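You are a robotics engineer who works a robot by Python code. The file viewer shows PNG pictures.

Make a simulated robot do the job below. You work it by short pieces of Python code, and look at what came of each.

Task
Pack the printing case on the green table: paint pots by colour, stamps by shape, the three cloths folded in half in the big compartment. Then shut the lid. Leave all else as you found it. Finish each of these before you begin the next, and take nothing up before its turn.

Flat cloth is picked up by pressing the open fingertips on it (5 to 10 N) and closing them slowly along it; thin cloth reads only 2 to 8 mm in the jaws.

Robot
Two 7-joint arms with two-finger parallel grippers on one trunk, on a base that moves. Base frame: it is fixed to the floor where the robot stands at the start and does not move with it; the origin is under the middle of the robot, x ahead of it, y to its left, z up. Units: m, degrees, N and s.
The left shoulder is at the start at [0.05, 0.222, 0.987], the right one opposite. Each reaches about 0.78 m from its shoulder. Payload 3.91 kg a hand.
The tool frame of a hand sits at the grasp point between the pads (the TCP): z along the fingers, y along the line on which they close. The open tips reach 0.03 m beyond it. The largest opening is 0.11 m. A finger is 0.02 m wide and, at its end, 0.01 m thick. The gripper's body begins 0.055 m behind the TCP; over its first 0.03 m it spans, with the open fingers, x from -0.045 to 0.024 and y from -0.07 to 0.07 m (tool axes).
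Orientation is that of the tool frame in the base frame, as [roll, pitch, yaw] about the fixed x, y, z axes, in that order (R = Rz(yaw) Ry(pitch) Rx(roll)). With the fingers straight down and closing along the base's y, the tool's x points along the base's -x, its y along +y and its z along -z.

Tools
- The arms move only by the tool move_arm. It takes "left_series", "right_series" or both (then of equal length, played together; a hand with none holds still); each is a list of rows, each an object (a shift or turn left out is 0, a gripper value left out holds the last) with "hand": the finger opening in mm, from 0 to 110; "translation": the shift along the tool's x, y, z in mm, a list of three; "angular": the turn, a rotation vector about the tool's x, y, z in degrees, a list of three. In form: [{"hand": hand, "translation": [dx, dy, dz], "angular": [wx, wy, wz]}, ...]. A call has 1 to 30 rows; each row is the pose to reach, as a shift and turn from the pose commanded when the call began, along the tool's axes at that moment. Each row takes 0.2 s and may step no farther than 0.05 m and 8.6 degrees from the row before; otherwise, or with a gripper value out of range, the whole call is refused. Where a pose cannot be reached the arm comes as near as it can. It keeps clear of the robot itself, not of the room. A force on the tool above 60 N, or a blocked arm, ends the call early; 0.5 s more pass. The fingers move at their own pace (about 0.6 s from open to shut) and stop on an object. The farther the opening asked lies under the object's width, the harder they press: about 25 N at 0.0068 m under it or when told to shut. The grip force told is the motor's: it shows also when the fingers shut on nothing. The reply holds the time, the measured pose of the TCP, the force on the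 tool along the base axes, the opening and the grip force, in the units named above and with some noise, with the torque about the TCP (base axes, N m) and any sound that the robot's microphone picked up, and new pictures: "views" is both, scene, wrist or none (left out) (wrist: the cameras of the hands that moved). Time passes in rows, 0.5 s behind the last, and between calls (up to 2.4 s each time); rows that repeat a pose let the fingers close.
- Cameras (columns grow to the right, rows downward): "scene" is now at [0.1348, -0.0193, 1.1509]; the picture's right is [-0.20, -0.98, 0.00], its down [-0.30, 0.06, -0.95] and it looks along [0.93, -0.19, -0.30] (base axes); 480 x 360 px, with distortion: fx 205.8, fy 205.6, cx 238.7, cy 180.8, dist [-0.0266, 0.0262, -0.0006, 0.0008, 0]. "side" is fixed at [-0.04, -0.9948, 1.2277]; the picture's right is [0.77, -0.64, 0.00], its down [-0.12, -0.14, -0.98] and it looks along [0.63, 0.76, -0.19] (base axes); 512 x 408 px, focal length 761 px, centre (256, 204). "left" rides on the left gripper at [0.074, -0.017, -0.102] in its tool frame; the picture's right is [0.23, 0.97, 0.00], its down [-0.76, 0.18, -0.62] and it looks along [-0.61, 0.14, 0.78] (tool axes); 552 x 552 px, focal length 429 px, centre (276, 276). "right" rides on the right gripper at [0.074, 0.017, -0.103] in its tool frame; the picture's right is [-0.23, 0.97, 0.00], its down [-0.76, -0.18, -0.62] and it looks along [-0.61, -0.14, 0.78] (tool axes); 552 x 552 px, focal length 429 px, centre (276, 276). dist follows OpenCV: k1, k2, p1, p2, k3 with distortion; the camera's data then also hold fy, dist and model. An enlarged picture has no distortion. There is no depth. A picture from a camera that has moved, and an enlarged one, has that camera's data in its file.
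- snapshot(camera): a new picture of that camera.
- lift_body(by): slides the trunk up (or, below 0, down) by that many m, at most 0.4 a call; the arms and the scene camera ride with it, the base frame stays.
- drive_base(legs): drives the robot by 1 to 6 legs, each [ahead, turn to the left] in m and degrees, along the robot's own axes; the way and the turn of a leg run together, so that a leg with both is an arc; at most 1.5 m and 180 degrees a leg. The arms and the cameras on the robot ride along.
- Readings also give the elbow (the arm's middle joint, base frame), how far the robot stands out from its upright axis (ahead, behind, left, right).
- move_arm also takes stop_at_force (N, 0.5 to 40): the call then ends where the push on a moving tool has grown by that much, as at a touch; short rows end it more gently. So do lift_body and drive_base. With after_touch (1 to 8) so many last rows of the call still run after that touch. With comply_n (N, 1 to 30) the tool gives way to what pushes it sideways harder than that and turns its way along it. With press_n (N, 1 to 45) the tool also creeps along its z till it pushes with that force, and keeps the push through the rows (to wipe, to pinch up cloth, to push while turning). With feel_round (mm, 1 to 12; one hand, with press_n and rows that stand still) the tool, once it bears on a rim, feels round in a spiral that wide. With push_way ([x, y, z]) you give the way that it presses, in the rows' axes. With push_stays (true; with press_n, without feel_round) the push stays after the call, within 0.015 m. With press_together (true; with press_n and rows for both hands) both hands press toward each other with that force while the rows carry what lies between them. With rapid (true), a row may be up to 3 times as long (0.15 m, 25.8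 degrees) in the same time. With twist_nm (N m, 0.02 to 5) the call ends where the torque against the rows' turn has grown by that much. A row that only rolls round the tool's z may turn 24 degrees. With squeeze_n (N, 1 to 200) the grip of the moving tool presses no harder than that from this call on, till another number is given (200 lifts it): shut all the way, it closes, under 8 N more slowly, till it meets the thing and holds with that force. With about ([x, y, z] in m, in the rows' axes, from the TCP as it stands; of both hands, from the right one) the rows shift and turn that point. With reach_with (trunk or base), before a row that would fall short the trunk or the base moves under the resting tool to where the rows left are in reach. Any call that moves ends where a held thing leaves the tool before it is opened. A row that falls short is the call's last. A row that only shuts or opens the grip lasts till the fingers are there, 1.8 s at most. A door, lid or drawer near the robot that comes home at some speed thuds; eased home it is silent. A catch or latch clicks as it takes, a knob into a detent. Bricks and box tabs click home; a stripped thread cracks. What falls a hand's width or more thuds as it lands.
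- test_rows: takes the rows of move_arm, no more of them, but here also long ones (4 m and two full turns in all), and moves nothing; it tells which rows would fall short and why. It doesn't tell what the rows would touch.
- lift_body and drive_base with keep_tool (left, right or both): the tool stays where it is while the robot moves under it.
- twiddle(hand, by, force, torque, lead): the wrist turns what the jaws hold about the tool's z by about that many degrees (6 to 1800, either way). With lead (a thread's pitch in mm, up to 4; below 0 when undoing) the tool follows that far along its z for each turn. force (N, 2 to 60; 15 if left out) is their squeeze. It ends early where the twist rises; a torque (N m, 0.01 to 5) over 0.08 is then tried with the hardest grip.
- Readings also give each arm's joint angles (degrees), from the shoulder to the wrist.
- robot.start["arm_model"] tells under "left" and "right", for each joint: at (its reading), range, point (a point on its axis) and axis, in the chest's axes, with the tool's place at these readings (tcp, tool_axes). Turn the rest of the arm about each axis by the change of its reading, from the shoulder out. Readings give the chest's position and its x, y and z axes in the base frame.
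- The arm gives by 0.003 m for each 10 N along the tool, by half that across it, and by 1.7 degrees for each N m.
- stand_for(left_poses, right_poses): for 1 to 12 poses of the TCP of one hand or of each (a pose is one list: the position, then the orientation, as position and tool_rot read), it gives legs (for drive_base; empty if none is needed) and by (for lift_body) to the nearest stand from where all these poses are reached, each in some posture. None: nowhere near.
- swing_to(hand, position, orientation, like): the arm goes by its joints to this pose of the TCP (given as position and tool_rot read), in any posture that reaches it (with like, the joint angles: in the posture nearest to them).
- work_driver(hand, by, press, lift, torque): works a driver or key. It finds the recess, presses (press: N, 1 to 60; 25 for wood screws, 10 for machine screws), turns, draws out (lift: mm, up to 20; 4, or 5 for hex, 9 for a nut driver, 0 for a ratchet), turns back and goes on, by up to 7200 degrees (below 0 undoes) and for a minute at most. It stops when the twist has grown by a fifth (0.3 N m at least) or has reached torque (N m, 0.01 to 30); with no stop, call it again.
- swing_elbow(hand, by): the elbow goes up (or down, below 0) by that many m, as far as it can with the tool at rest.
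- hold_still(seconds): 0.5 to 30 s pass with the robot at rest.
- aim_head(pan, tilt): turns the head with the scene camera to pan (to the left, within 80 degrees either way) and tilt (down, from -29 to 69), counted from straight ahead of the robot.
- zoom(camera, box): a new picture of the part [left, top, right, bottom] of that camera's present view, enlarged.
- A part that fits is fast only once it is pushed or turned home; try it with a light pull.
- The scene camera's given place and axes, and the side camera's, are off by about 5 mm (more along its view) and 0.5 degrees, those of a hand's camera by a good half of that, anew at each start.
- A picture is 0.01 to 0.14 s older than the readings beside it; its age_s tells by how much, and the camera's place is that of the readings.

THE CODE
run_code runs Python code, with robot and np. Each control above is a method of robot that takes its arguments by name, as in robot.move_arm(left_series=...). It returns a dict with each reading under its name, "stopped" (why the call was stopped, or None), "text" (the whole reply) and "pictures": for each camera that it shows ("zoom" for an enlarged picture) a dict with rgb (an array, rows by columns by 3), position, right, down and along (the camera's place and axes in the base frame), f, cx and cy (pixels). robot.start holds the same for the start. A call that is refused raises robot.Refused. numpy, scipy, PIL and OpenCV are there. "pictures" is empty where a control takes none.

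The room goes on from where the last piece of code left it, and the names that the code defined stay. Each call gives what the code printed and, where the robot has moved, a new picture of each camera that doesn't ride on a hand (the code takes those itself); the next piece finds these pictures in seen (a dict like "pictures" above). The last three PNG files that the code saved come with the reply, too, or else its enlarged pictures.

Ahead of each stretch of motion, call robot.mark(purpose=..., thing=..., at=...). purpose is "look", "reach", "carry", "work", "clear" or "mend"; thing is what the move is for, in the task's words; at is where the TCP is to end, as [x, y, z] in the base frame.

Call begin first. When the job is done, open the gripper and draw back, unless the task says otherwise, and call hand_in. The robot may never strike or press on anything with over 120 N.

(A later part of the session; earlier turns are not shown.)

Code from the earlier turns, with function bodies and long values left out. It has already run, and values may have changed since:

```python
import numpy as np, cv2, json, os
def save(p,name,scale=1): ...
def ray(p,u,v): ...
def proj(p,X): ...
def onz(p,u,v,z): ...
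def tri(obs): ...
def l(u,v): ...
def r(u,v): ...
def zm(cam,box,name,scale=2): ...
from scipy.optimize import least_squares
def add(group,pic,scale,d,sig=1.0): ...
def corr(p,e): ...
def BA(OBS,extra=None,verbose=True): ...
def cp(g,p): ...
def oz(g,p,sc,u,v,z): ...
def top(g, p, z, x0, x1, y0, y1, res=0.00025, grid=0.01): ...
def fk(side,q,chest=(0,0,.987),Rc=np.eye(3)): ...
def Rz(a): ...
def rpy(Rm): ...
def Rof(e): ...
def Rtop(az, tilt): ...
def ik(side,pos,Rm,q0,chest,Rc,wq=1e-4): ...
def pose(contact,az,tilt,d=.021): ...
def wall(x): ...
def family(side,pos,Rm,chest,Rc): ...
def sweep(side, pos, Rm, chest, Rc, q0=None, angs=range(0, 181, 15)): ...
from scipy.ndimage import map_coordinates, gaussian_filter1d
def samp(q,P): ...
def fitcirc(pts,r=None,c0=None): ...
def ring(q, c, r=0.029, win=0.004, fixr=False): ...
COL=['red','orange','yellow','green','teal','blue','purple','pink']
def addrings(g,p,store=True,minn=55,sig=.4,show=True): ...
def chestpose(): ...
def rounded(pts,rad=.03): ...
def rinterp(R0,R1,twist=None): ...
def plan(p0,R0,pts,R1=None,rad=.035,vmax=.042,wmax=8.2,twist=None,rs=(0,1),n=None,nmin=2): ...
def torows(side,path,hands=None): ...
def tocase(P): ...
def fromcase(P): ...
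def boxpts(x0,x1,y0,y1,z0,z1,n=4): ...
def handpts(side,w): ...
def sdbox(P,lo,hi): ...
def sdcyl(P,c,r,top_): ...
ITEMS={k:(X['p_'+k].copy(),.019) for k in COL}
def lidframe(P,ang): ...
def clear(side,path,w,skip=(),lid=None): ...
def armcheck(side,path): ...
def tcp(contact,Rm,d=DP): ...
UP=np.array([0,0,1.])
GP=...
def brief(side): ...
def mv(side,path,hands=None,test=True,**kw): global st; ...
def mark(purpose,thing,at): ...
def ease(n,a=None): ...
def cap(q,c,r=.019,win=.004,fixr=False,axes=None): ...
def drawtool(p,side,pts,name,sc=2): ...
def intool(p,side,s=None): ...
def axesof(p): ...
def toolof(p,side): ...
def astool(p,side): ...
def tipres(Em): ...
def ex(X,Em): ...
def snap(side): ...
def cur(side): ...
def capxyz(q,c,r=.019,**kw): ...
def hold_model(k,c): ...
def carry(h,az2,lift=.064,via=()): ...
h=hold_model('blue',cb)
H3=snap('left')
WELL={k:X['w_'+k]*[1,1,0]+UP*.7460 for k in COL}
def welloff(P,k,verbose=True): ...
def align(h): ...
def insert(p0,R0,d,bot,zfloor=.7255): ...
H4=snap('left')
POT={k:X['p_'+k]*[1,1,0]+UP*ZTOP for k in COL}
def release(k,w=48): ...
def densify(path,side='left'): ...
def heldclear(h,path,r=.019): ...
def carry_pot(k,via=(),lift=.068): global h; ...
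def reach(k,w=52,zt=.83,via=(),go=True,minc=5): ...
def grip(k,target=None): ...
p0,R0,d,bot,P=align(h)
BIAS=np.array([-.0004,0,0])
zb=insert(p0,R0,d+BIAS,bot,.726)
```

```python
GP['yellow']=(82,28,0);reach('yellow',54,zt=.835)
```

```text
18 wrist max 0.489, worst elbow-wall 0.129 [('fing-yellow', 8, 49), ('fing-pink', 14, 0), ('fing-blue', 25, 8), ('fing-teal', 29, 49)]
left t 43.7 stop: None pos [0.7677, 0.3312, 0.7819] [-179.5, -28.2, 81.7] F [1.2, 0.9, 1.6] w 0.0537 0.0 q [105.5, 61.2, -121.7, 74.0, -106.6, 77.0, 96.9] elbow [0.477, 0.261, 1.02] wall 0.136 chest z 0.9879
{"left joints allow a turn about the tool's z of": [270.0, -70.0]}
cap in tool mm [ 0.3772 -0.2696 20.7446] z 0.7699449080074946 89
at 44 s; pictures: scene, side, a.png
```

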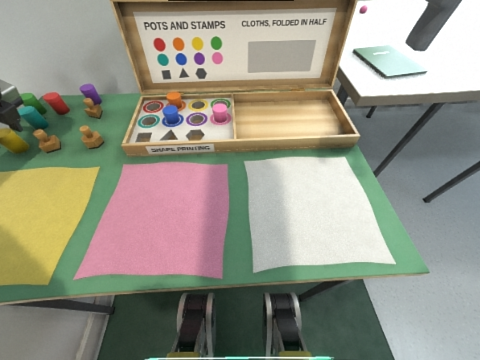

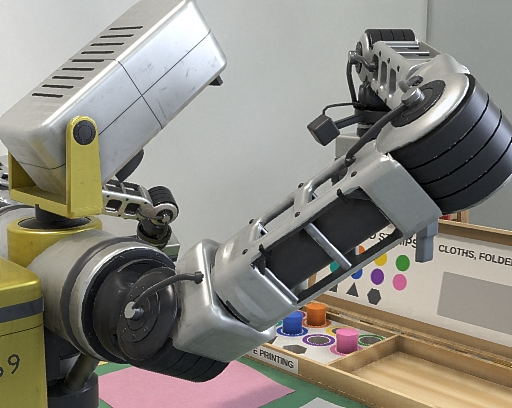

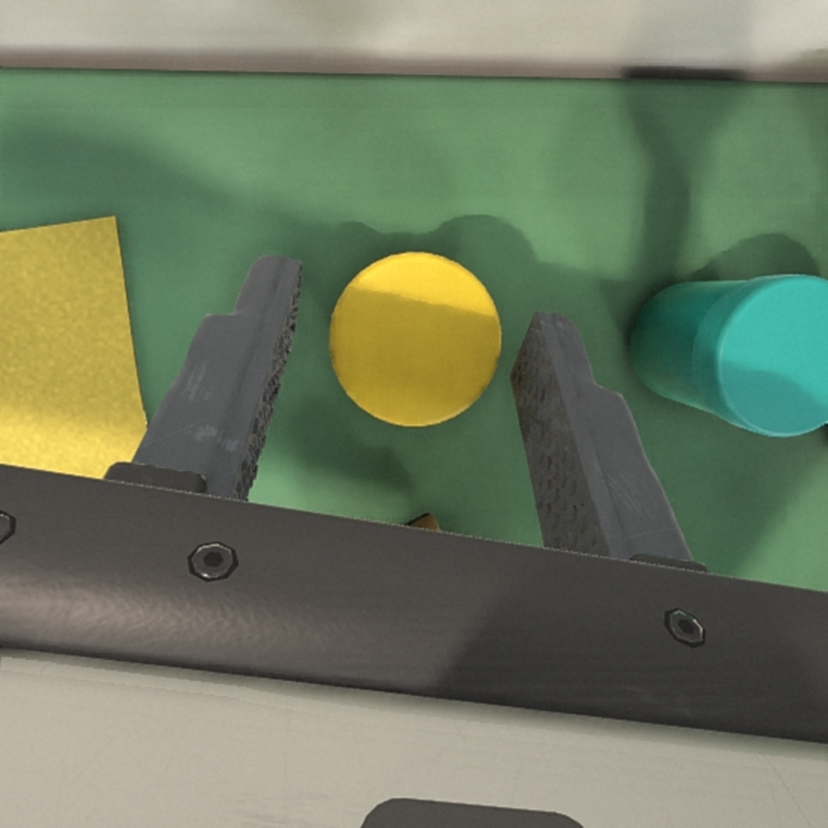

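```python
grip('yellow');carry_pot('yellow',via=[(.83,.2)],lift=.075)
p0,R0,d,bot,P=align(h);save(P,'a.png',1.5);print(h['top'])
```

```text
left t 44.9 stop: None pos [0.7677, 0.3312, 0.7828] [-179.5, -28.2, 81.7] F [2.3, 0.8, 0.9] w 0.0367 13.5 q [105.6, 61.2, -121.6, 74.1, -106.6, 77.1, 96.8] elbow [0.477, 0.261, 1.02] wall 0.136 chest z 0.9879
{"left joints allow a turn about the tool's z of": [270.0, -70.0]}
17 wrist max 0.508, worst elbow-wall 0.130 [('fing-orange', 18, 50), ('fing-lid', 30, 50), ('body-wall', 34, 0), ('body-lid', 35, 50)] [('held-case', 11, 49), ('held-orange', 16, 42), ('held-lid', 20, 49)]
left t 48.9 stop: None pos [0.9153, -0.091, 0.8157] [-179.8, -28.0, -0.5] F [1.9, 1.6, -2.1] w 0.0367 13.9 q [99.5, 19.8, -108.0, 68.0, -98.0, 61.0, 51.4] elbow [0.609, 0.094, 1.029] wall 0.313 chest z 0.9877
{"left joints allow a turn about the tool's z of": [220.0, -120.0]}
in hand slip mm [0.0614 0.0526 0.    ] 69
rings 4 off [-0.6541  0.0898] spread [0.2216 0.5273]
bottom z 0.7529 axis [0.0027 0.0048 1.    ] correction mm [0.3133 0.8611]
[ 0.0033 -0.0004  0.0162]
at 49 s; pictures: scene, side, a.png
```

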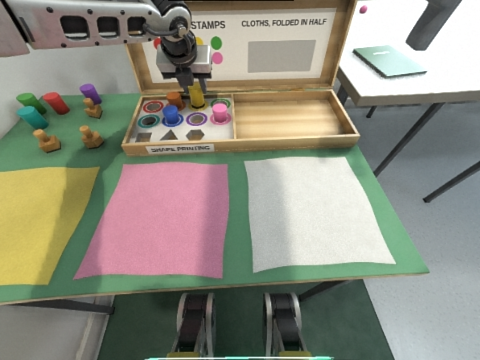

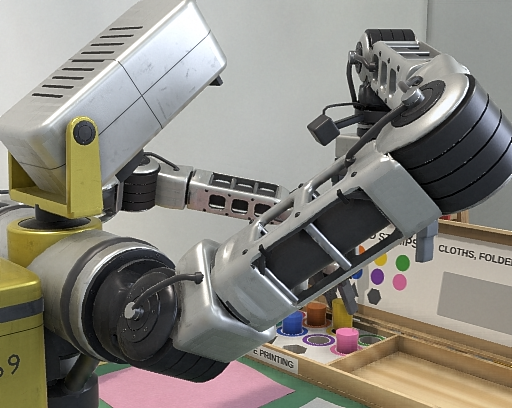

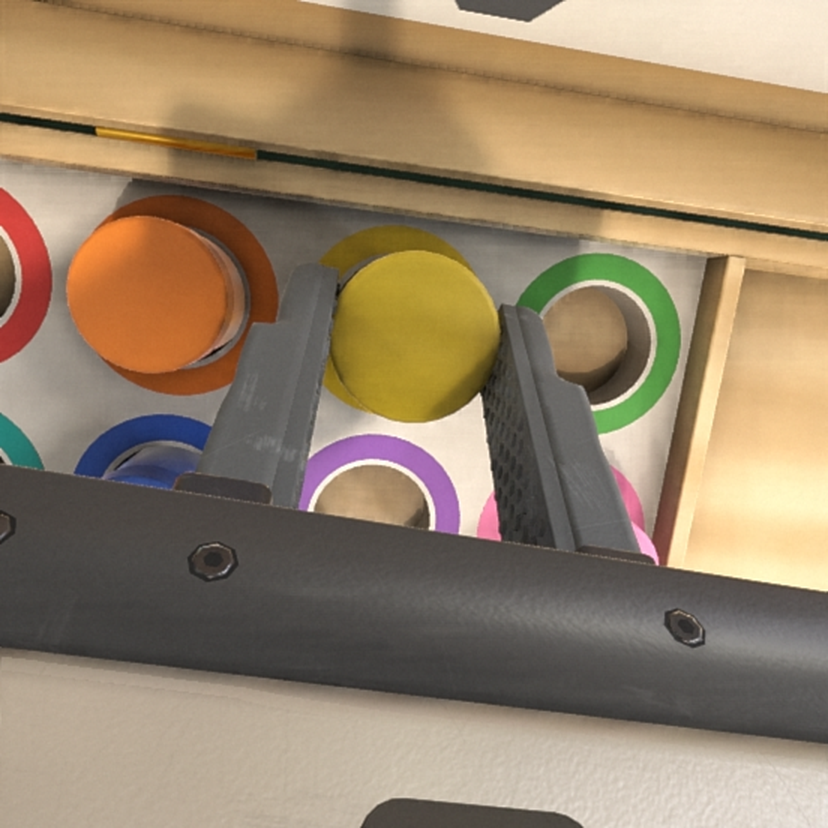

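```python
zb=insert(p0,R0,d+BIAS,bot,.726)
assert zb<.7295
release('yellow',47)
GP['teal']=(52,32,10);reach('teal',52,zt=.835)
```

```text
left t 50.9 stop: stopped in row 6 (left hand): the force on the tool changed by as much as was asked; the commanded pose now lies on the row's line, as far along as the tool got pos [0.9157, -0.0902, 0.7908] [-179.8, -28.0, -0.5] F [0.4, 1.3, -0.5] w 0.0367 13.8 q [97.0, 19.5, -108.8, 67.6, -99.9, 58.7, 52.5] elbow [0.611, 0.093, 1.016] wall 0.314 chest z 0.9877
{"left joints allow a turn about the tool's z of": [220.0, -120.0], 'stopped in row 6 (left hand)': "the force on the tool changed by as much as was asked; the commanded pose now lies on the row's line, as far along as the tool got"}
went down mm 24.91890752877579 bottom z 0.7279810227433647
left t 51.2 stop: None pos [0.9156, -0.0902, 0.7906] [-179.8, -28.0, -0.5] F [0.3, 1.3, -1.0] w 0.0467 0.1 q [97.0, 19.5, -108.8, 67.6, -99.9, 58.7, 52.5] elbow [0.611, 0.093, 1.016] wall 0.314 chest z 0.9877
{"left joints allow a turn about the tool's z of": [220.0, -120.0]}
16 wrist max 0.525, worst elbow-wall 0.151 [('fing-teal', 7, 41), ('fing-yellow', 14, 0), ('fing-orange', 14, 0), ('fing-red', 16, 41)]
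left t 54.7 stop: None pos [0.8506, 0.3347, 0.7845] [179.9, -32.1, 51.6] F [3.1, -0.4, 2.1] w 0.0517 0.0 q [99.1, 55.1, -116.1, 60.5, -105.5, 59.4, 64.3] elbow [0.506, 0.243, 1.008] wall 0.156 chest z 0.9874
{"left joints allow a turn about the tool's z of": [230.0, -110.0]}
cap in tool mm [-2.2075 -0.2202 23.0834] z 0.7688335512547702 75
  seen red [0.7653 0.5382 0.    ]
at 55 s; pictures: scene, side, a.png
```

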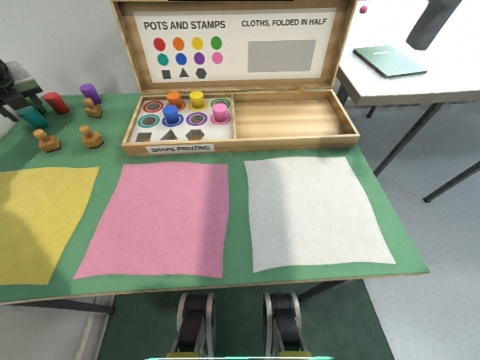

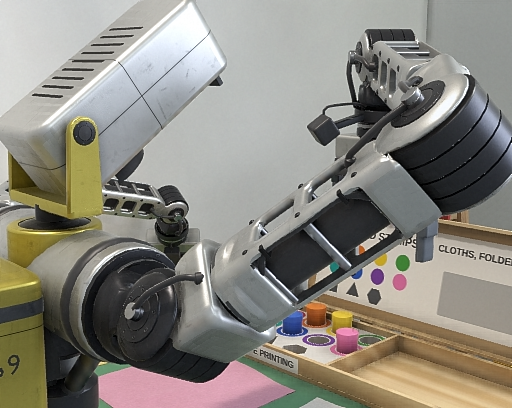

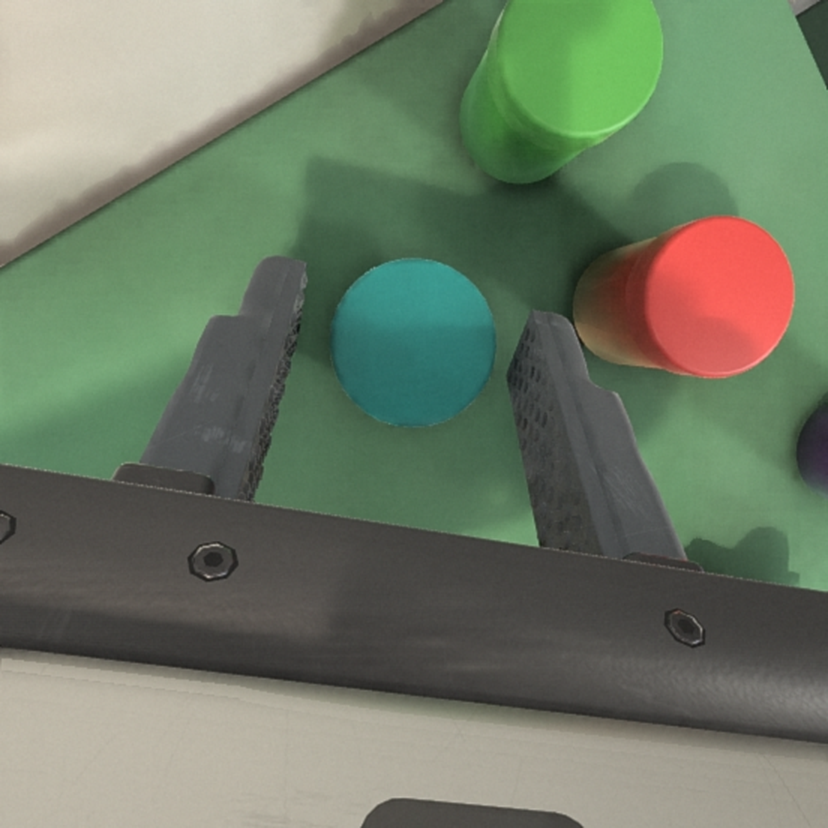

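```python
def grip(k,target=None):
    p0,R0=cur('left');pg=tcp(POT[k]-UP*.0062,R0) if target is None else target
    e=R0.T@(pg-p0)
    if e[0]>.003 or e[0]<-.002-.001 or abs(e[1])>.0013 or abs(e[2])>.0028:
        mv('left',[(pg,R0),(pg,R0)],[None,0],squeeze_n=15,test=False)
    else:mv('left',[(p0,R0)],0,squeeze_n=15,test=False)
grip('teal');carry_pot('teal',lift=.07)
p0,R0,d,bot,P=align(h);save(P,'a.png',1.5);print(h['top'])
```

```text
left t 55.7 stop: None pos [0.8508, 0.3345, 0.7846] [179.9, -32.1, 52.0] F [2.3, -0.2, 1.4] w 0.0367 14.1 q [99.0, 55.0, -116.0, 60.4, -105.5, 59.5, 64.7] elbow [0.507, 0.242, 1.008] wall 0.157 chest z 0.9874
{"left joints allow a turn about the tool's z of": [230.0, -110.0]}
12 wrist max 0.525, worst elbow-wall 0.146 [('fing-blue', 18, 35), ('fing-red', 22, 0), ('fing-case', 30, 35), ('fing-green', 36, 0)] [('held-case', 14, 34), ('held-blue', 27, 32), ('held-tri', 30, 17)]
left t 58.5 stop: None pos [0.8428, 0.0293, 0.8158] [-179.8, -31.9, 10.6] F [-0.1, 1.2, -1.2] w 0.0367 13.8 q [105.3, 44.7, -113.0, 97.3, -111.2, 62.7, 69.6] elbow [0.541, 0.206, 1.039] wall 0.196 chest z 0.9876
{"left joints allow a turn about the tool's z of": [240.0, -110.0]}
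in hand slip mm [-0.1373  0.1148  0.    ] 58
rings 5 off [-0.1794 -0.0983] spread [0.2111 0.1609]
bottom z 0.7511 axis [ 0.0027 -0.0037  1.    ] correction mm [0.5987 1.0465]
[ 0.001  -0.0003  0.0179]
at 59 s; pictures: scene, side, a.png
```

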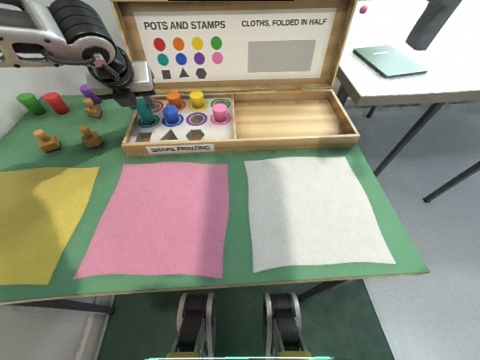

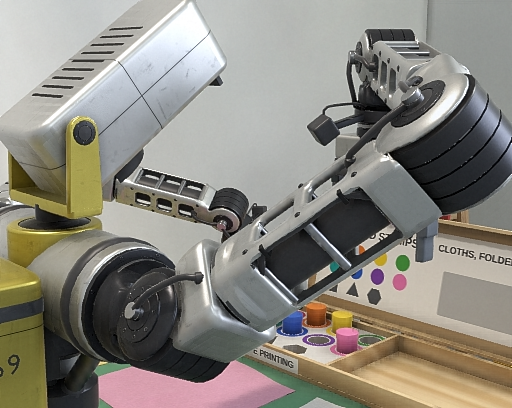

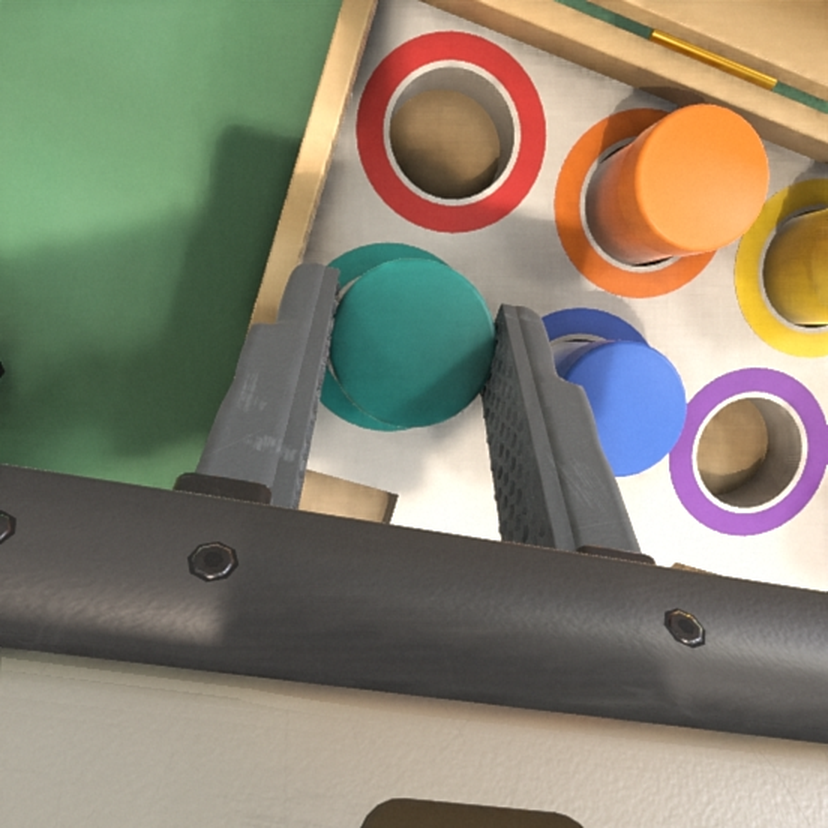

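```python
zb=insert(p0,R0,d+BIAS,bot,.726)
assert zb<.7295
release('teal',47)
GP['red']=(48,38,10);reach('red',51,zt=.835)
```

```text
left t 60.6 stop: stopped in row 6 (left hand): the force on the tool changed by as much as was asked; the commanded pose now lies on the row's line, as far along as the tool got pos [0.8432, 0.0306, 0.7926] [-179.8, -31.9, 10.6] F [0.3, 2.0, -0.5] w 0.0367 14.8 q [102.5, 44.6, -113.5, 96.8, -114.0, 60.7, 71.1] elbow [0.544, 0.206, 1.028] wall 0.196 chest z 0.9875
{"left joints allow a turn about the tool's z of": [250.0, -110.0], 'stopped in row 6 (left hand)': "the force on the tool changed by as much as was asked; the commanded pose now lies on the row's line, as far along as the tool got"}
went down mm 23.292572502151778 bottom z 0.7278276638220961
left t 61.1 stop: None pos [0.8431, 0.0307, 0.7914] [-179.8, -31.9, 10.6] F [0.8, 2.0, -0.9] w 0.0467 0.1 q [102.3, 44.5, -113.6, 96.8, -114.1, 60.7, 71.2] elbow [0.544, 0.206, 1.028] wall 0.196 chest z 0.9876
{"left joints allow a turn about the tool's z of": [250.0, -110.0]}
12 wrist max 0.558, worst elbow-wall 0.173 [('fing-red', 6, 31), ('fing-teal', 13, 0), ('fing-green', 13, 30), ('fing-blue', 17, 0)]
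left t 63.9 stop: None pos [0.9187, 0.3085, 0.7831] [-179.9, -37.9, 47.6] F [1.6, 1.3, 1.4] w 0.0507 0.1 q [92.4, 41.4, -112.5, 42.9, -106.3, 53.8, 59.9] elbow [0.559, 0.1931, 0.99] wall 0.210 chest z 0.9881
{"left joints allow a turn about the tool's z of": [230.0, -110.0]}
cap in tool mm [-1.9676 -0.6926 22.8192] z 0.7697534323141376 74
  seen green [1.0071 0.1963 0.    ]
at 64 s; pictures: scene, side, a.png
```

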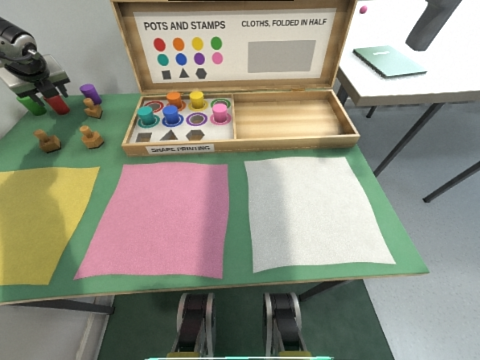

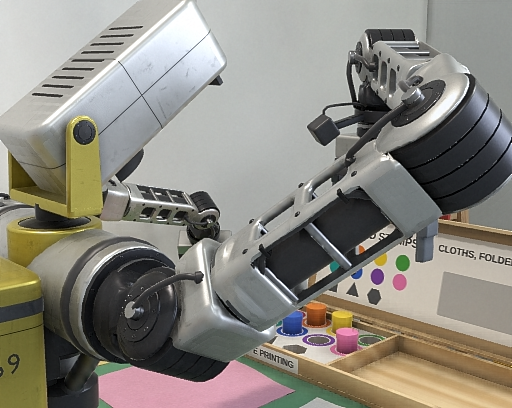

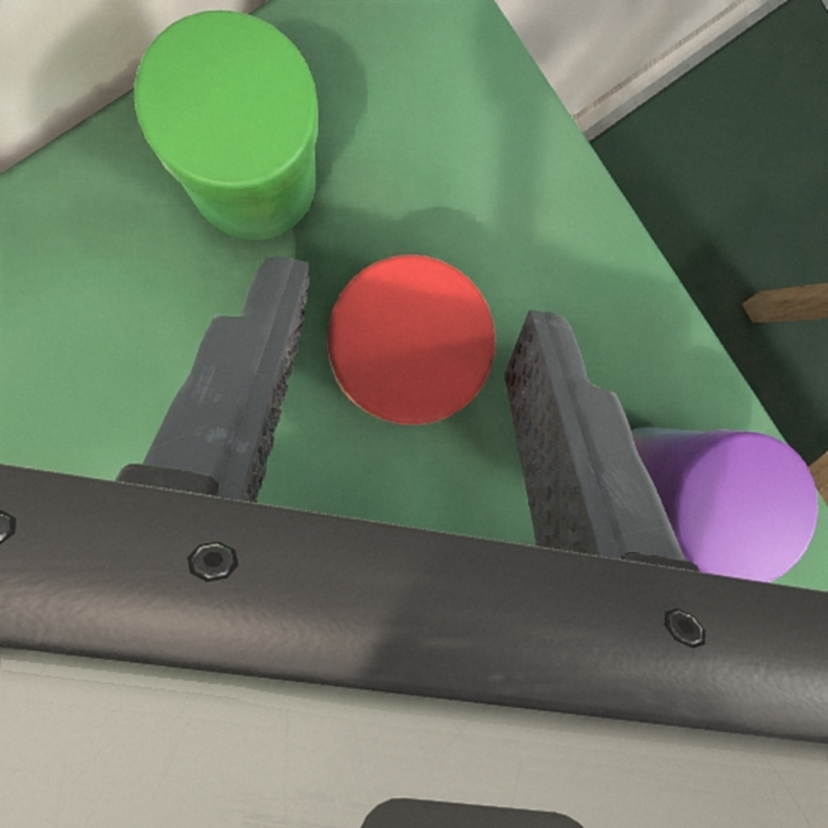

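```python
grip('red');carry_pot('red',lift=.07)
p0,R0,d,bot,P=align(h);save(P,'a.png',1.5);print(h['top'])
```

```text
left t 65.0 stop: None pos [0.9186, 0.3087, 0.7829] [-179.9, -37.9, 47.6] F [1.4, 1.2, 1.3] w 0.0368 15.0 q [92.4, 41.4, -112.5, 42.9, -106.3, 53.8, 59.9] elbow [0.559, 0.1931, 0.99] wall 0.210 chest z 0.9881
{"left joints allow a turn about the tool's z of": [230.0, -110.0]}
12 wrist max 0.558, worst elbow-wall 0.186 [('fing-green', 16, 0), ('fing-orange', 18, 35), ('fing-lid', 28, 24), ('fing-case', 29, 35)] [('held-case', 12, 34), ('held-tri', 18, 17), ('held-lid', 20, 34)]
left t 67.9 stop: None pos [0.9037, 0.0343, 0.8149] [-179.9, -37.7, 10.1] F [0.7, 1.7, -1.8] w 0.0367 14.8 q [101.8, 38.6, -112.6, 83.7, -114.0, 55.8, 65.8] elbow [0.564, 0.182, 1.03] wall 0.222 chest z 0.9876
{"left joints allow a turn about the tool's z of": [240.0, -110.0]}
in hand slip mm [-0.0567  0.0451  0.    ] 61
rings 1 off [-0.565  -0.7759] spread [0. 0.]
bottom z 0.7520 axis [0.0031 0.0004 1.    ] correction mm [ 0.3472 -0.1086]
[ 0.0022 -0.0002  0.0181]
at 68 s; pictures: scene, side, a.png
```

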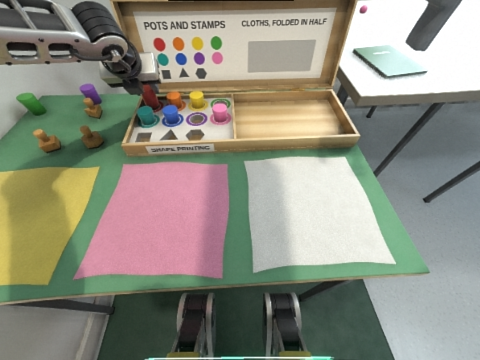

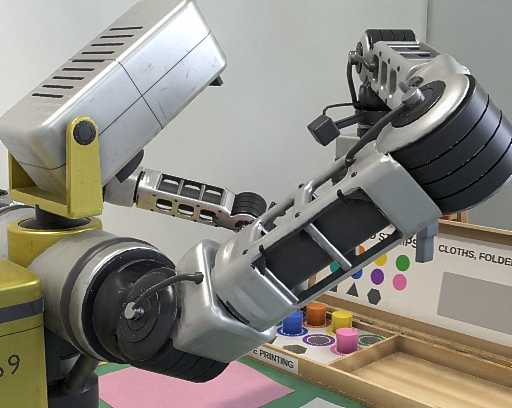

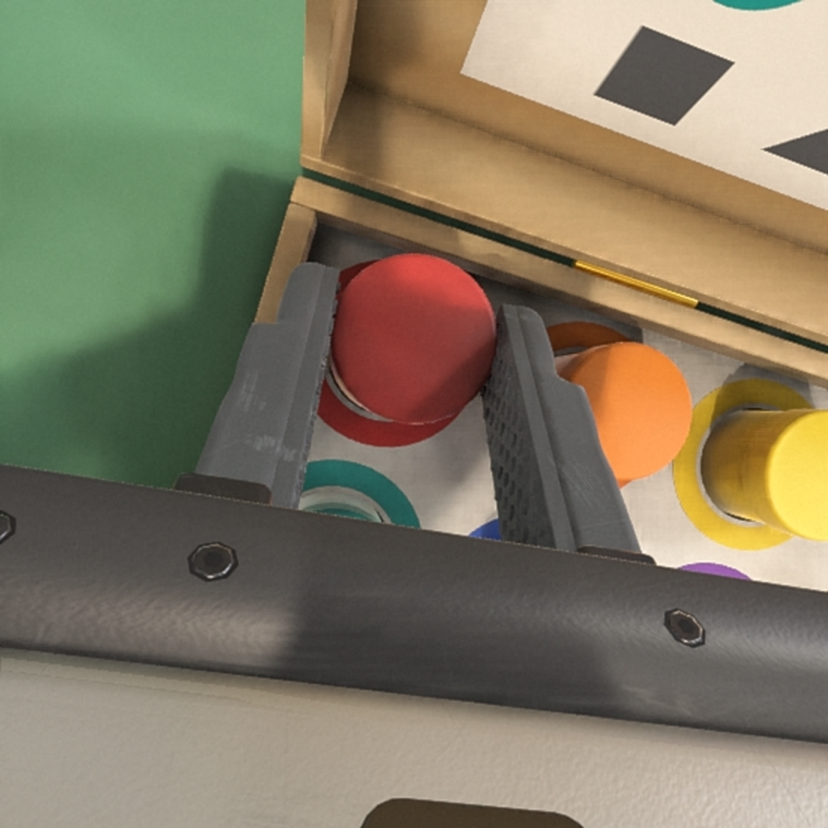

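```python
def plateoff(P,verbose=True):
    q=cp('left',P);o=q['position'];off=np.array([-.0005,-.0002,0])
    for it,win in enumerate((.003,.0018)):
        pts=[];cs=[]
        for k in COL:
            c=WELL[k]+off;a=np.radians(np.arange(0,360,3));rs=.0289+np.arange(-win,win,.0001)
            G=c+np.stack([np.outer(np.cos(a),rs),np.outer(np.sin(a),rs),np.zeros((len(a),len(rs)))],-1)
            I,ok=samp(q,G);sat=(I.max(-1)-I.min(-1))/(I.max(-1)+1)
            f=gaussian_filter1d(I.min(-1),2.5,axis=1,order=1);j=f.argmax(1);n=len(rs);ar=np.arange(len(a))
            ji=np.clip(j-9,0,n-1);jo=np.clip(j+9,0,n-1)
            good=ok.all(1)&(j>2)&(j<n-3)&(sat[ar,ji]>.22)&(sat[ar,jo]<.2)&(f.max(1)>1.2)
            pts+=list(G[ar,j][good]);cs+=[WELL[k]]*int(good.sum())
        pts=np.array(pts);cs=np.array(cs);dirs=pts-o
        def res(x):
            Q=o+dirs*((.746+x[2]-o[2])/dirs[:,2])[:,None]
            return np.r_[(np.linalg.norm((Q-cs)[:,:2]-x[:2],axis=1)-.0289)*1000,x[2]*300]
        s=least_squares(res,off,loss='cauchy',f_scale=.12,x_scale=.001);off=s.x
    if verbose:print('plate off mm',off*1000,'inliers',int((abs(s.fun)<.25).sum()),'of',len(s.fun))
    return off
for P_ in(H3,H4,P):plateoff(P_)
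def welloff(P,k):return plateoff(P)
p0,R0,d,bot,P=align(h)
```

```text
plate off mm [-0.7137  0.0848  0.673 ] inliers 597 of 669
plate off mm [-0.7439 -0.1552  0.5558] inliers 567 of 611
plate off mm [-0.7828  0.0918  1.2369] inliers 135 of 157
in hand slip mm [-0.0509  0.0563  0.    ] 58
plate off mm [-0.7953  0.0674  1.1981] inliers 141 of 162
bottom z 0.7520 axis [0.0031 0.0004 1.    ] correction mm [0.111  0.7234]
at 68 s; pictures: none, as the robot has not moved
```

```python
zb=insert(p0,R0,d+BIAS*.5,bot,.726)
assert zb<.7295
release('red',47)
GP['purple']=(20,40,0);reach('purple',53,zt=.835,via=[(.905,.13)])
```

```text
left t 69.9 stop: stopped in row 6 (left hand): the force on the tool changed by as much as was asked; the commanded pose now lies on the row's line, as far along as the tool got pos [0.9045, 0.0355, 0.7908] [-179.9, -38.0, 10.2] F [0.7, 1.0, 0.1] w 0.0367 14.9 q [98.9, 38.4, -112.9, 83.1, -117.0, 53.7, 67.7] elbow [0.567, 0.181, 1.018] wall 0.223 chest z 0.9876
{"left joints allow a turn about the tool's z of": [250.0, -110.0], 'stopped in row 6 (left hand)': "the force on the tool changed by as much as was asked; the commanded pose now lies on the row's line, as far along as the tool got"}
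went down mm 24.16273406961722 bottom z 0.7278799909457813
left t 70.2 stop: None pos [0.9045, 0.0355, 0.7907] [-179.9, -38.0, 10.2] F [0.7, 0.9, -0.2] w 0.0467 0.1 q [98.9, 38.4, -113.0, 83.1, -117.0, 53.7, 67.8] elbow [0.567, 0.181, 1.018] wall 0.223 chest z 0.9876
{"left joints allow a turn about the tool's z of": [250.0, -110.0]}
10 wrist max 0.555, worst elbow-wall 0.178 [('fing-purple', 8, 25), ('fing-red', 14, 0), ('fing-orange', 17, 0), ('body-tri', 23, 25)]
left t 72.6 stop: None pos [0.9603, 0.2372, 0.7821] [-179.7, -39.8, 19.9] F [2.7, 1.0, 0.0] w 0.0527 0.1 q [90.6, 40.1, -108.0, 45.3, -98.6, 42.4, 33.8] elbow [0.563, 0.188, 0.984] wall 0.216 chest z 0.9877
{"left joints allow a turn about the tool's z of": [200.0, -140.0]}
cap in tool mm [-0.0784  0.4    23.6554] z 0.7697594809330638 74
at 73 s; pictures: scene, side, a.png
```

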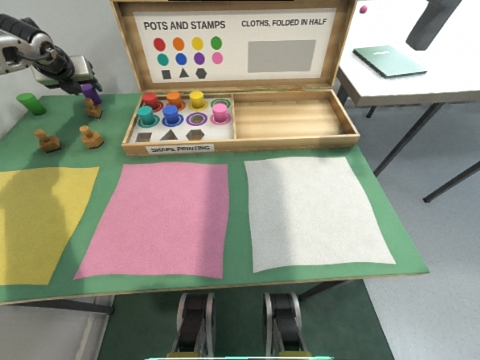

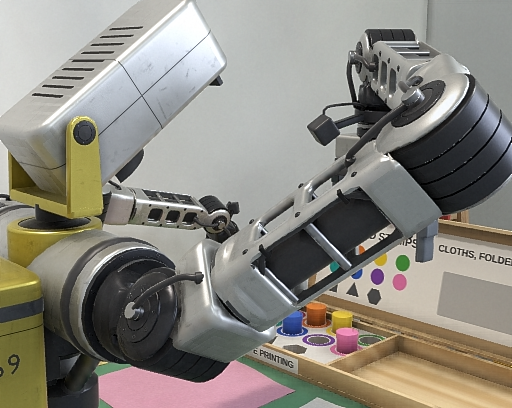

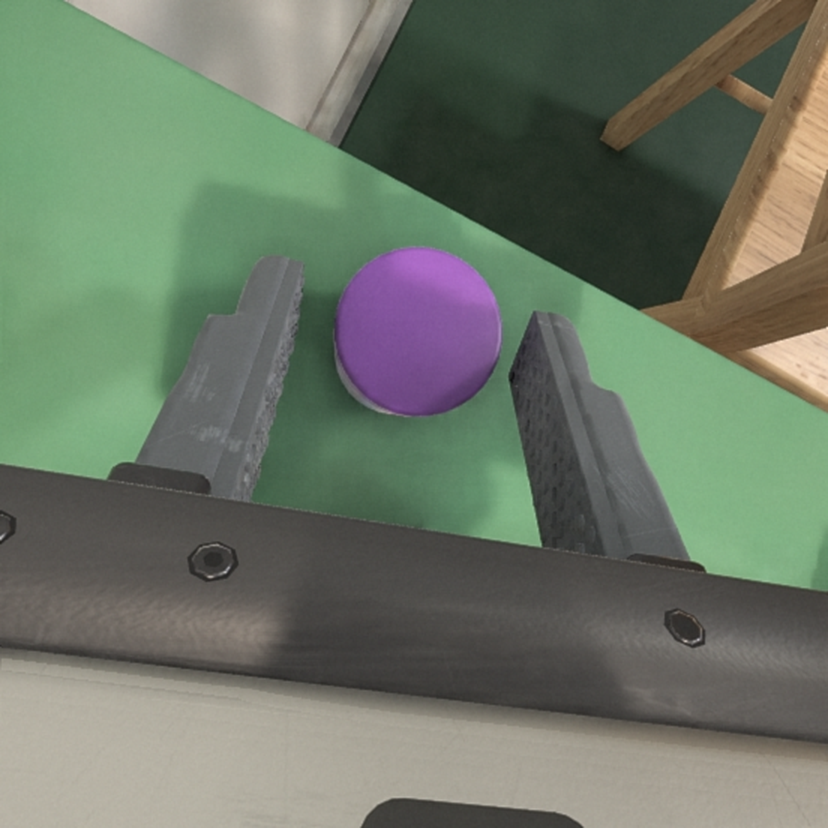

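```python
GP['purple']=(20,40,-8)
grip('purple');carry_pot('purple',lift=.076,via=[(.89,.10)])
p0,R0,d,bot,P=align(h);save(P,'a.png',1.5);print(h['top'])
```

```text
left t 73.6 stop: None pos [0.9603, 0.2366, 0.782] [-179.7, -39.8, 19.9] F [3.3, 2.4, 0.3] w 0.0367 13.4 q [90.6, 40.1, -108.1, 45.5, -98.8, 42.4, 34.1] elbow [0.563, 0.188, 0.984] wall 0.216 chest z 0.9877
{"left joints allow a turn about the tool's z of": [200.0, -140.0]}
14 wrist max 0.554, worst elbow-wall 0.172 [('fing-blue', 18, 41), ('fing-pink', 20, 41), ('body-tri', 28, 0), ('fing-table', 37, 0)] [('held-blue', 17, 33), ('held-red', 19, 23), ('held-teal', 19, 26)]
left t 76.9 stop: None pos [0.8467, -0.0932, 0.8131] [-179.7, -39.7, -8.4] F [0.9, 1.1, 0.1] w 0.0366 13.6 q [101.6, 33.6, -110.5, 99.6, -121.3, 55.7, 70.8] elbow [0.578, 0.16, 1.033] wall 0.245 chest z 0.9878
{"left joints allow a turn about the tool's z of": [260.0, -150.0]}
in hand slip mm [-0.0451  0.1116  0.    ] 54
plate off mm [-0.9309 -0.2403  1.0752] inliers 411 of 434
bottom z 0.7511 axis [ 0.0021 -0.001   1.    ] correction mm [ 0.4981 -0.0563]
[ 0.004  -0.0005  0.019 ]
at 77 s; pictures: scene, side, a.png
```

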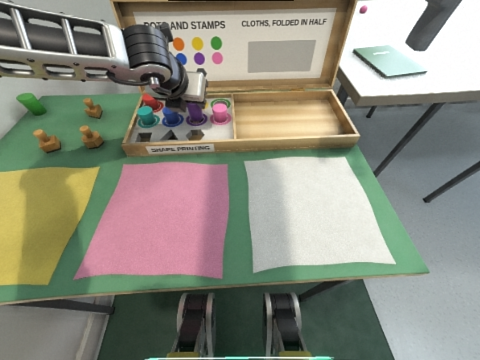

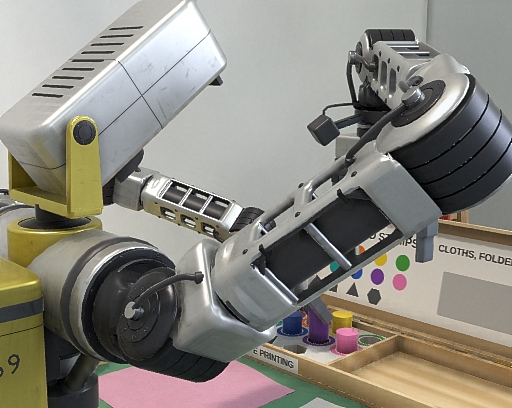

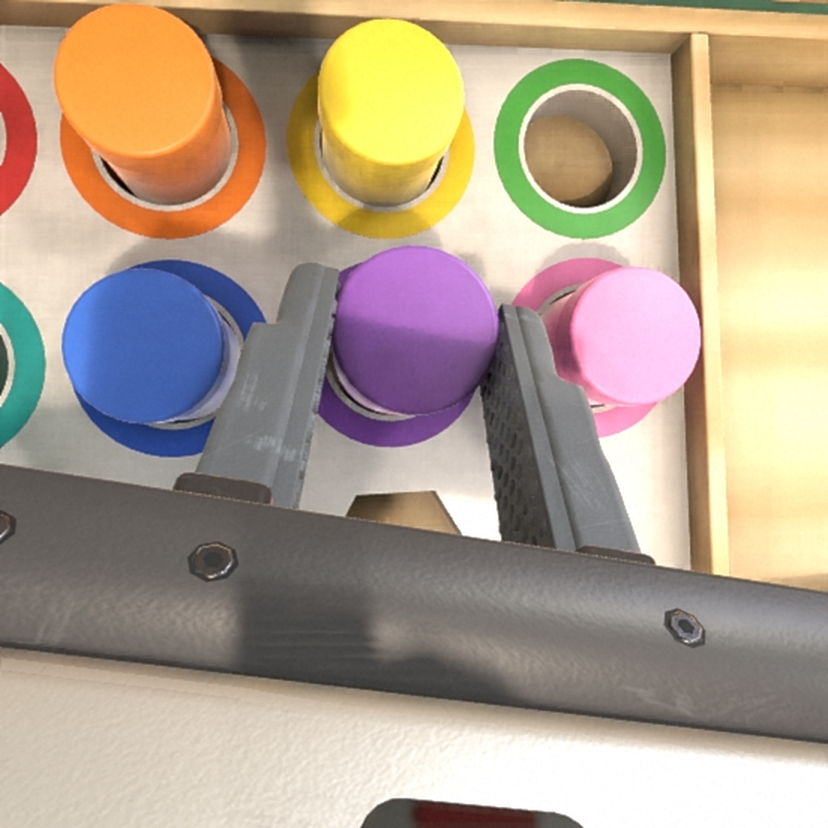

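```python
zb=insert(p0,R0,d+BIAS*.5,bot,.726)
assert zb<.7295
release('purple',46)
for g in [(50,45,-10),(60,45,-10),(60,48,-10)]:
    GP['green']=g;reach('green',51,zt=.83,go=False)
```

```text
left t 78.4 stop: None pos [0.8475, -0.0932, 0.7898] [-179.4, -39.9, -8.5] F [-2.0, 1.2, 4.0] w 0.0366 14.0 q [98.5, 33.1, -111.1, 98.8, -125.3, 54.5, 72.8] elbow [0.582, 0.158, 1.019] wall 0.247 chest z 0.988
{"left joints allow a turn about the tool's z of": [270.0, -150.0]}
went down mm 23.320926710465486 bottom z 0.7278138332487402
left t 79.4 stop: None pos [0.8474, -0.0932, 0.7897] [-179.3, -39.9, -8.5] F [-1.0, 0.7, -1.2] w 0.0466 0.1 q [98.5, 33.1, -111.1, 98.9, -125.4, 54.6, 72.9] elbow [0.582, 0.158, 1.019] wall 0.247 chest z 0.9878
{"left joints allow a turn about the tool's z of": [260.0, -150.0]}
17 wrist max 0.565, worst elbow-wall 0.163 [('fing-green', 6, 41), ('fing-purple', 12, 0), ('fing-blue', 14, 0), ('fing-wall', 16, 40)]
17 wrist max 0.577, worst elbow-wall 0.175 [('fing-green', 6, 40), ('fing-purple', 12, 0), ('fing-blue', 14, 0), ('fing-wall', 20, 41)]
17 wrist max 0.572, worst elbow-wall 0.174 [('fing-green', 6, 40), ('fing-purple', 12, 0), ('fing-blue', 14, 0), ('fing-wall', 20, 40)]
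at 79 s; pictures: scene, side
```

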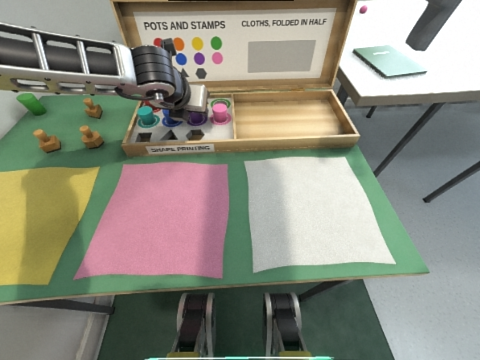

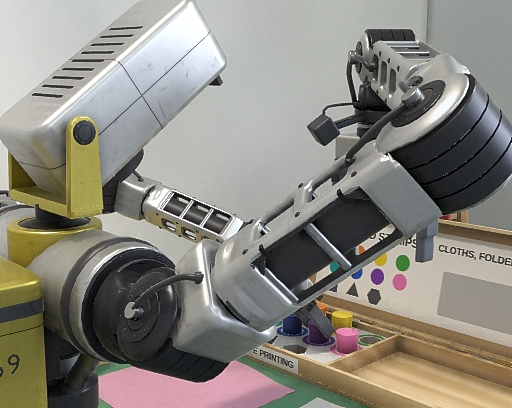

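```python
GP['green']=(54,46,-8)
Rm=Rtop(54,46);pg=tcp(POT['green']-UP*.0062,Rm);F,Bd=handpts('left',.051)
for Pt in(F,Bd):
    W=Pt@Rm.T+pg;print((wall(W[:,0])-W[:,1]).min())
reach('green',51,zt=.828,via=[(.87,.30)])
```

```text
0.01767477088949576
0.030857552449212178
17 wrist max 0.567, worst elbow-wall 0.149 [('fing-green', 6, 41), ('fing-purple', 12, 0), ('fing-blue', 12, 0), ('fing-wall', 18, 40)]
left t 83.1 stop: None pos [0.9106, 0.3701, 0.7753] [-179.8, -45.8, 53.8] F [3.2, 1.2, 1.5] w 0.0506 0.0 q [88.1, 41.8, -111.7, 35.5, -114.2, 48.2, 65.7] elbow [0.557, 0.195, 0.973] wall 0.208 chest z 0.9882
{"left joints allow a turn about the tool's z of": [240.0, -110.0]}
cap in tool mm [ 2.6265 -0.2536 19.0954] z 0.7692339518627228 75
at 83 s; pictures: scene, side, a.png
```

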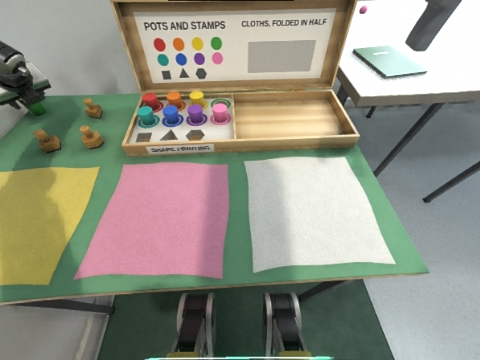

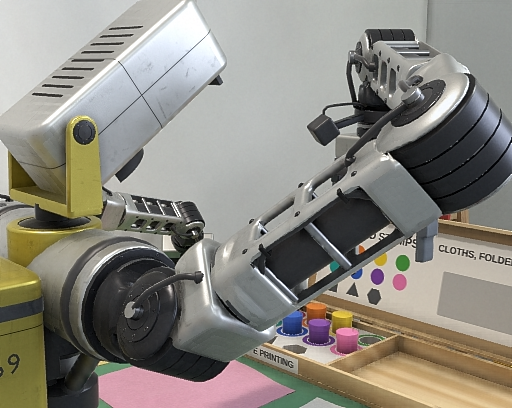

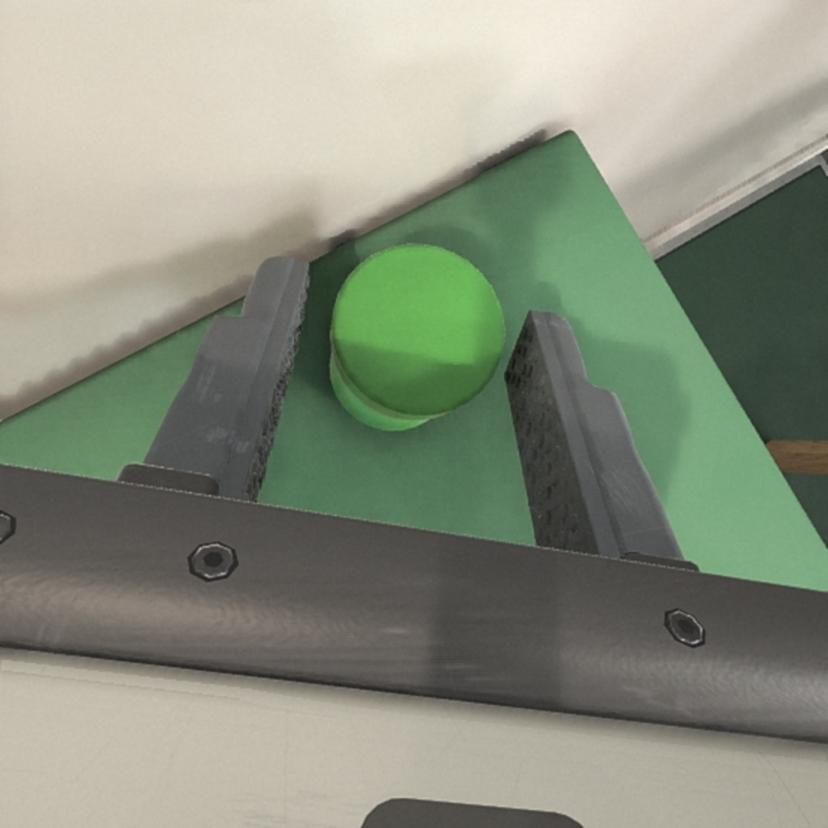

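```python
grip('green');carry_pot('green',lift=.076,via=[(.885,.28),(.895,.05)])
p0,R0,d,bot,P=align(h);save(P,'a.png',1.5);print(h['top'])
print(clear('left',[(p0+d-UP*.025,R0)],.046,('green',)))
```

```text
left t 84.1 stop: None pos [0.9101, 0.369, 0.7804] [-179.7, -45.9, 53.7] F [2.9, 2.4, 0.3] w 0.0367 14.7 q [88.9, 42.3, -111.9, 36.9, -114.7, 48.8, 66.2] elbow [0.555, 0.197, 0.976] wall 0.206 chest z 0.9882
{"left joints allow a turn about the tool's z of": [240.0, -110.0]}
18 wrist max 0.566, worst elbow-wall 0.160 [('fing-yellow', 19, 53), ('fing-wall', 22, 0), ('fing-case', 28, 53), ('fing-lid', 28, 53)] [('held-case', 11, 52), ('held-red', 17, 32), ('held-yellow', 17, 46)]
left t 88.2 stop: None pos [0.915, -0.1524, 0.8129] [179.8, -45.6, -8.0] F [0.5, 2.1, -0.9] w 0.0366 14.2 q [97.0, 18.9, -108.9, 79.5, -124.3, 50.5, 70.3] elbow [0.612, 0.09, 1.017] wall 0.317 chest z 0.9886
{"left joints allow a turn about the tool's z of": [260.0, -140.0]}
in hand slip mm [-0.0216  0.0215  0.    ] 56
plate off mm [-0.9626 -0.336   0.5689] inliers 101 of 106
bottom z 0.7526 axis [0.0045 0.0049 1.    ] correction mm [-0.4195  0.7994]
[ 0.0041 -0.0003  0.0191]
[('fing-case', 3, 0), ('fing-yellow', 5, 0), ('body-purple', 17, 0), ('fing-pink', 17, 0)]
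at 88 s; pictures: scene, side, a.png
```

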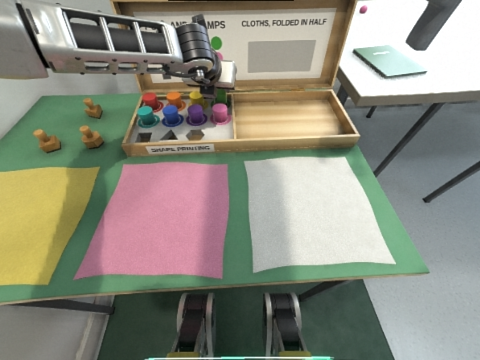

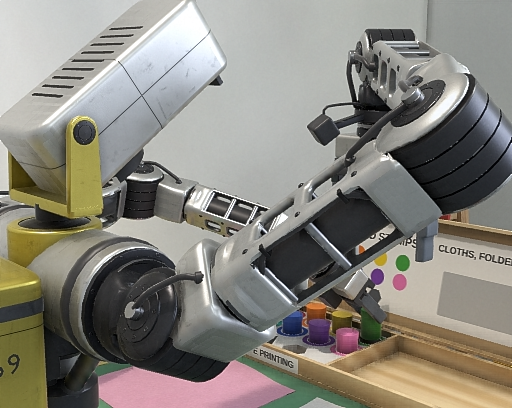

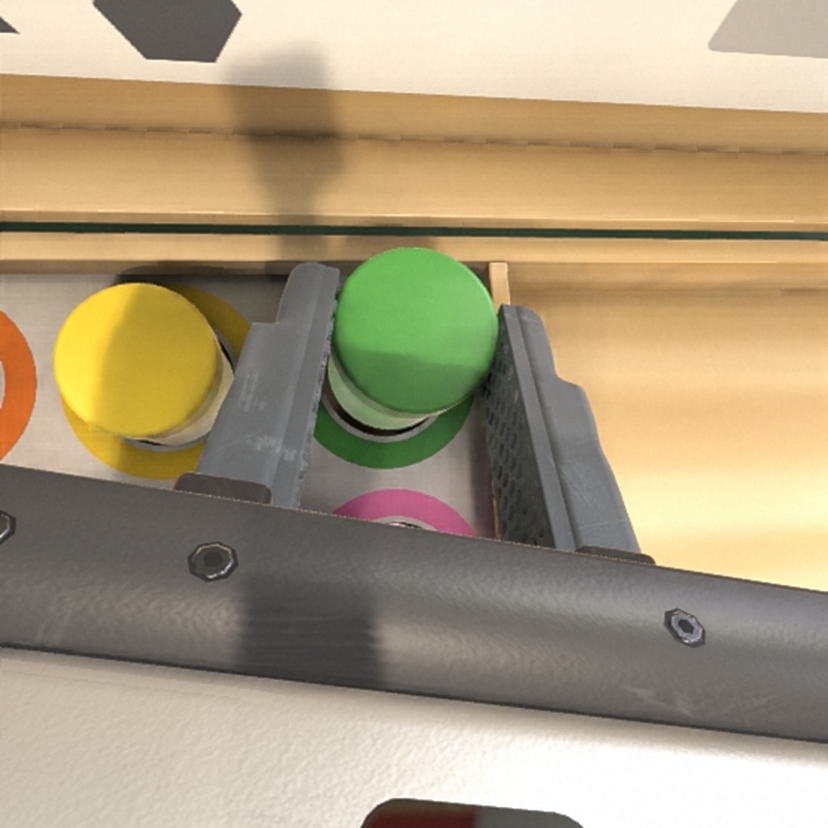

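```python
zb=insert(p0,R0,d+BIAS*.5,bot,.726)
assert zb<.7295
release('green',46)
zm('side',[255,285,405,385],'d5',2.5)
zm('scene',[20,85,120,160],'s5')
```

```text
left t 89.7 stop: None pos [0.9149, -0.151, 0.7883] [179.8, -45.9, -7.9] F [1.8, 1.4, 2.4] w 0.0366 14.2 q [94.0, 18.7, -109.5, 78.8, -128.1, 48.9, 72.6] elbow [0.613, 0.089, 1.002] wall 0.318 chest z 0.9886
{"left joints allow a turn about the tool's z of": [260.0, -140.0]}
went down mm 24.56063534580355 bottom z 0.7279931493882918
left t 90.6 stop: None pos [0.9149, -0.1512, 0.7883] [179.7, -45.9, -7.9] F [1.4, 0.8, -1.2] w 0.0466 0.3 q [94.0, 18.8, -109.5, 78.9, -128.2, 49.0, 72.7] elbow [0.613, 0.089, 1.002] wall 0.318 chest z 0.9885
{"left joints allow a turn about the tool's z of": [260.0, -140.0]}
d5 (408, 512, 3) 2598.7
s5 (358, 480, 3) 972.6
at 91 s; pictures: scene, side, d5.png, s5.png
```

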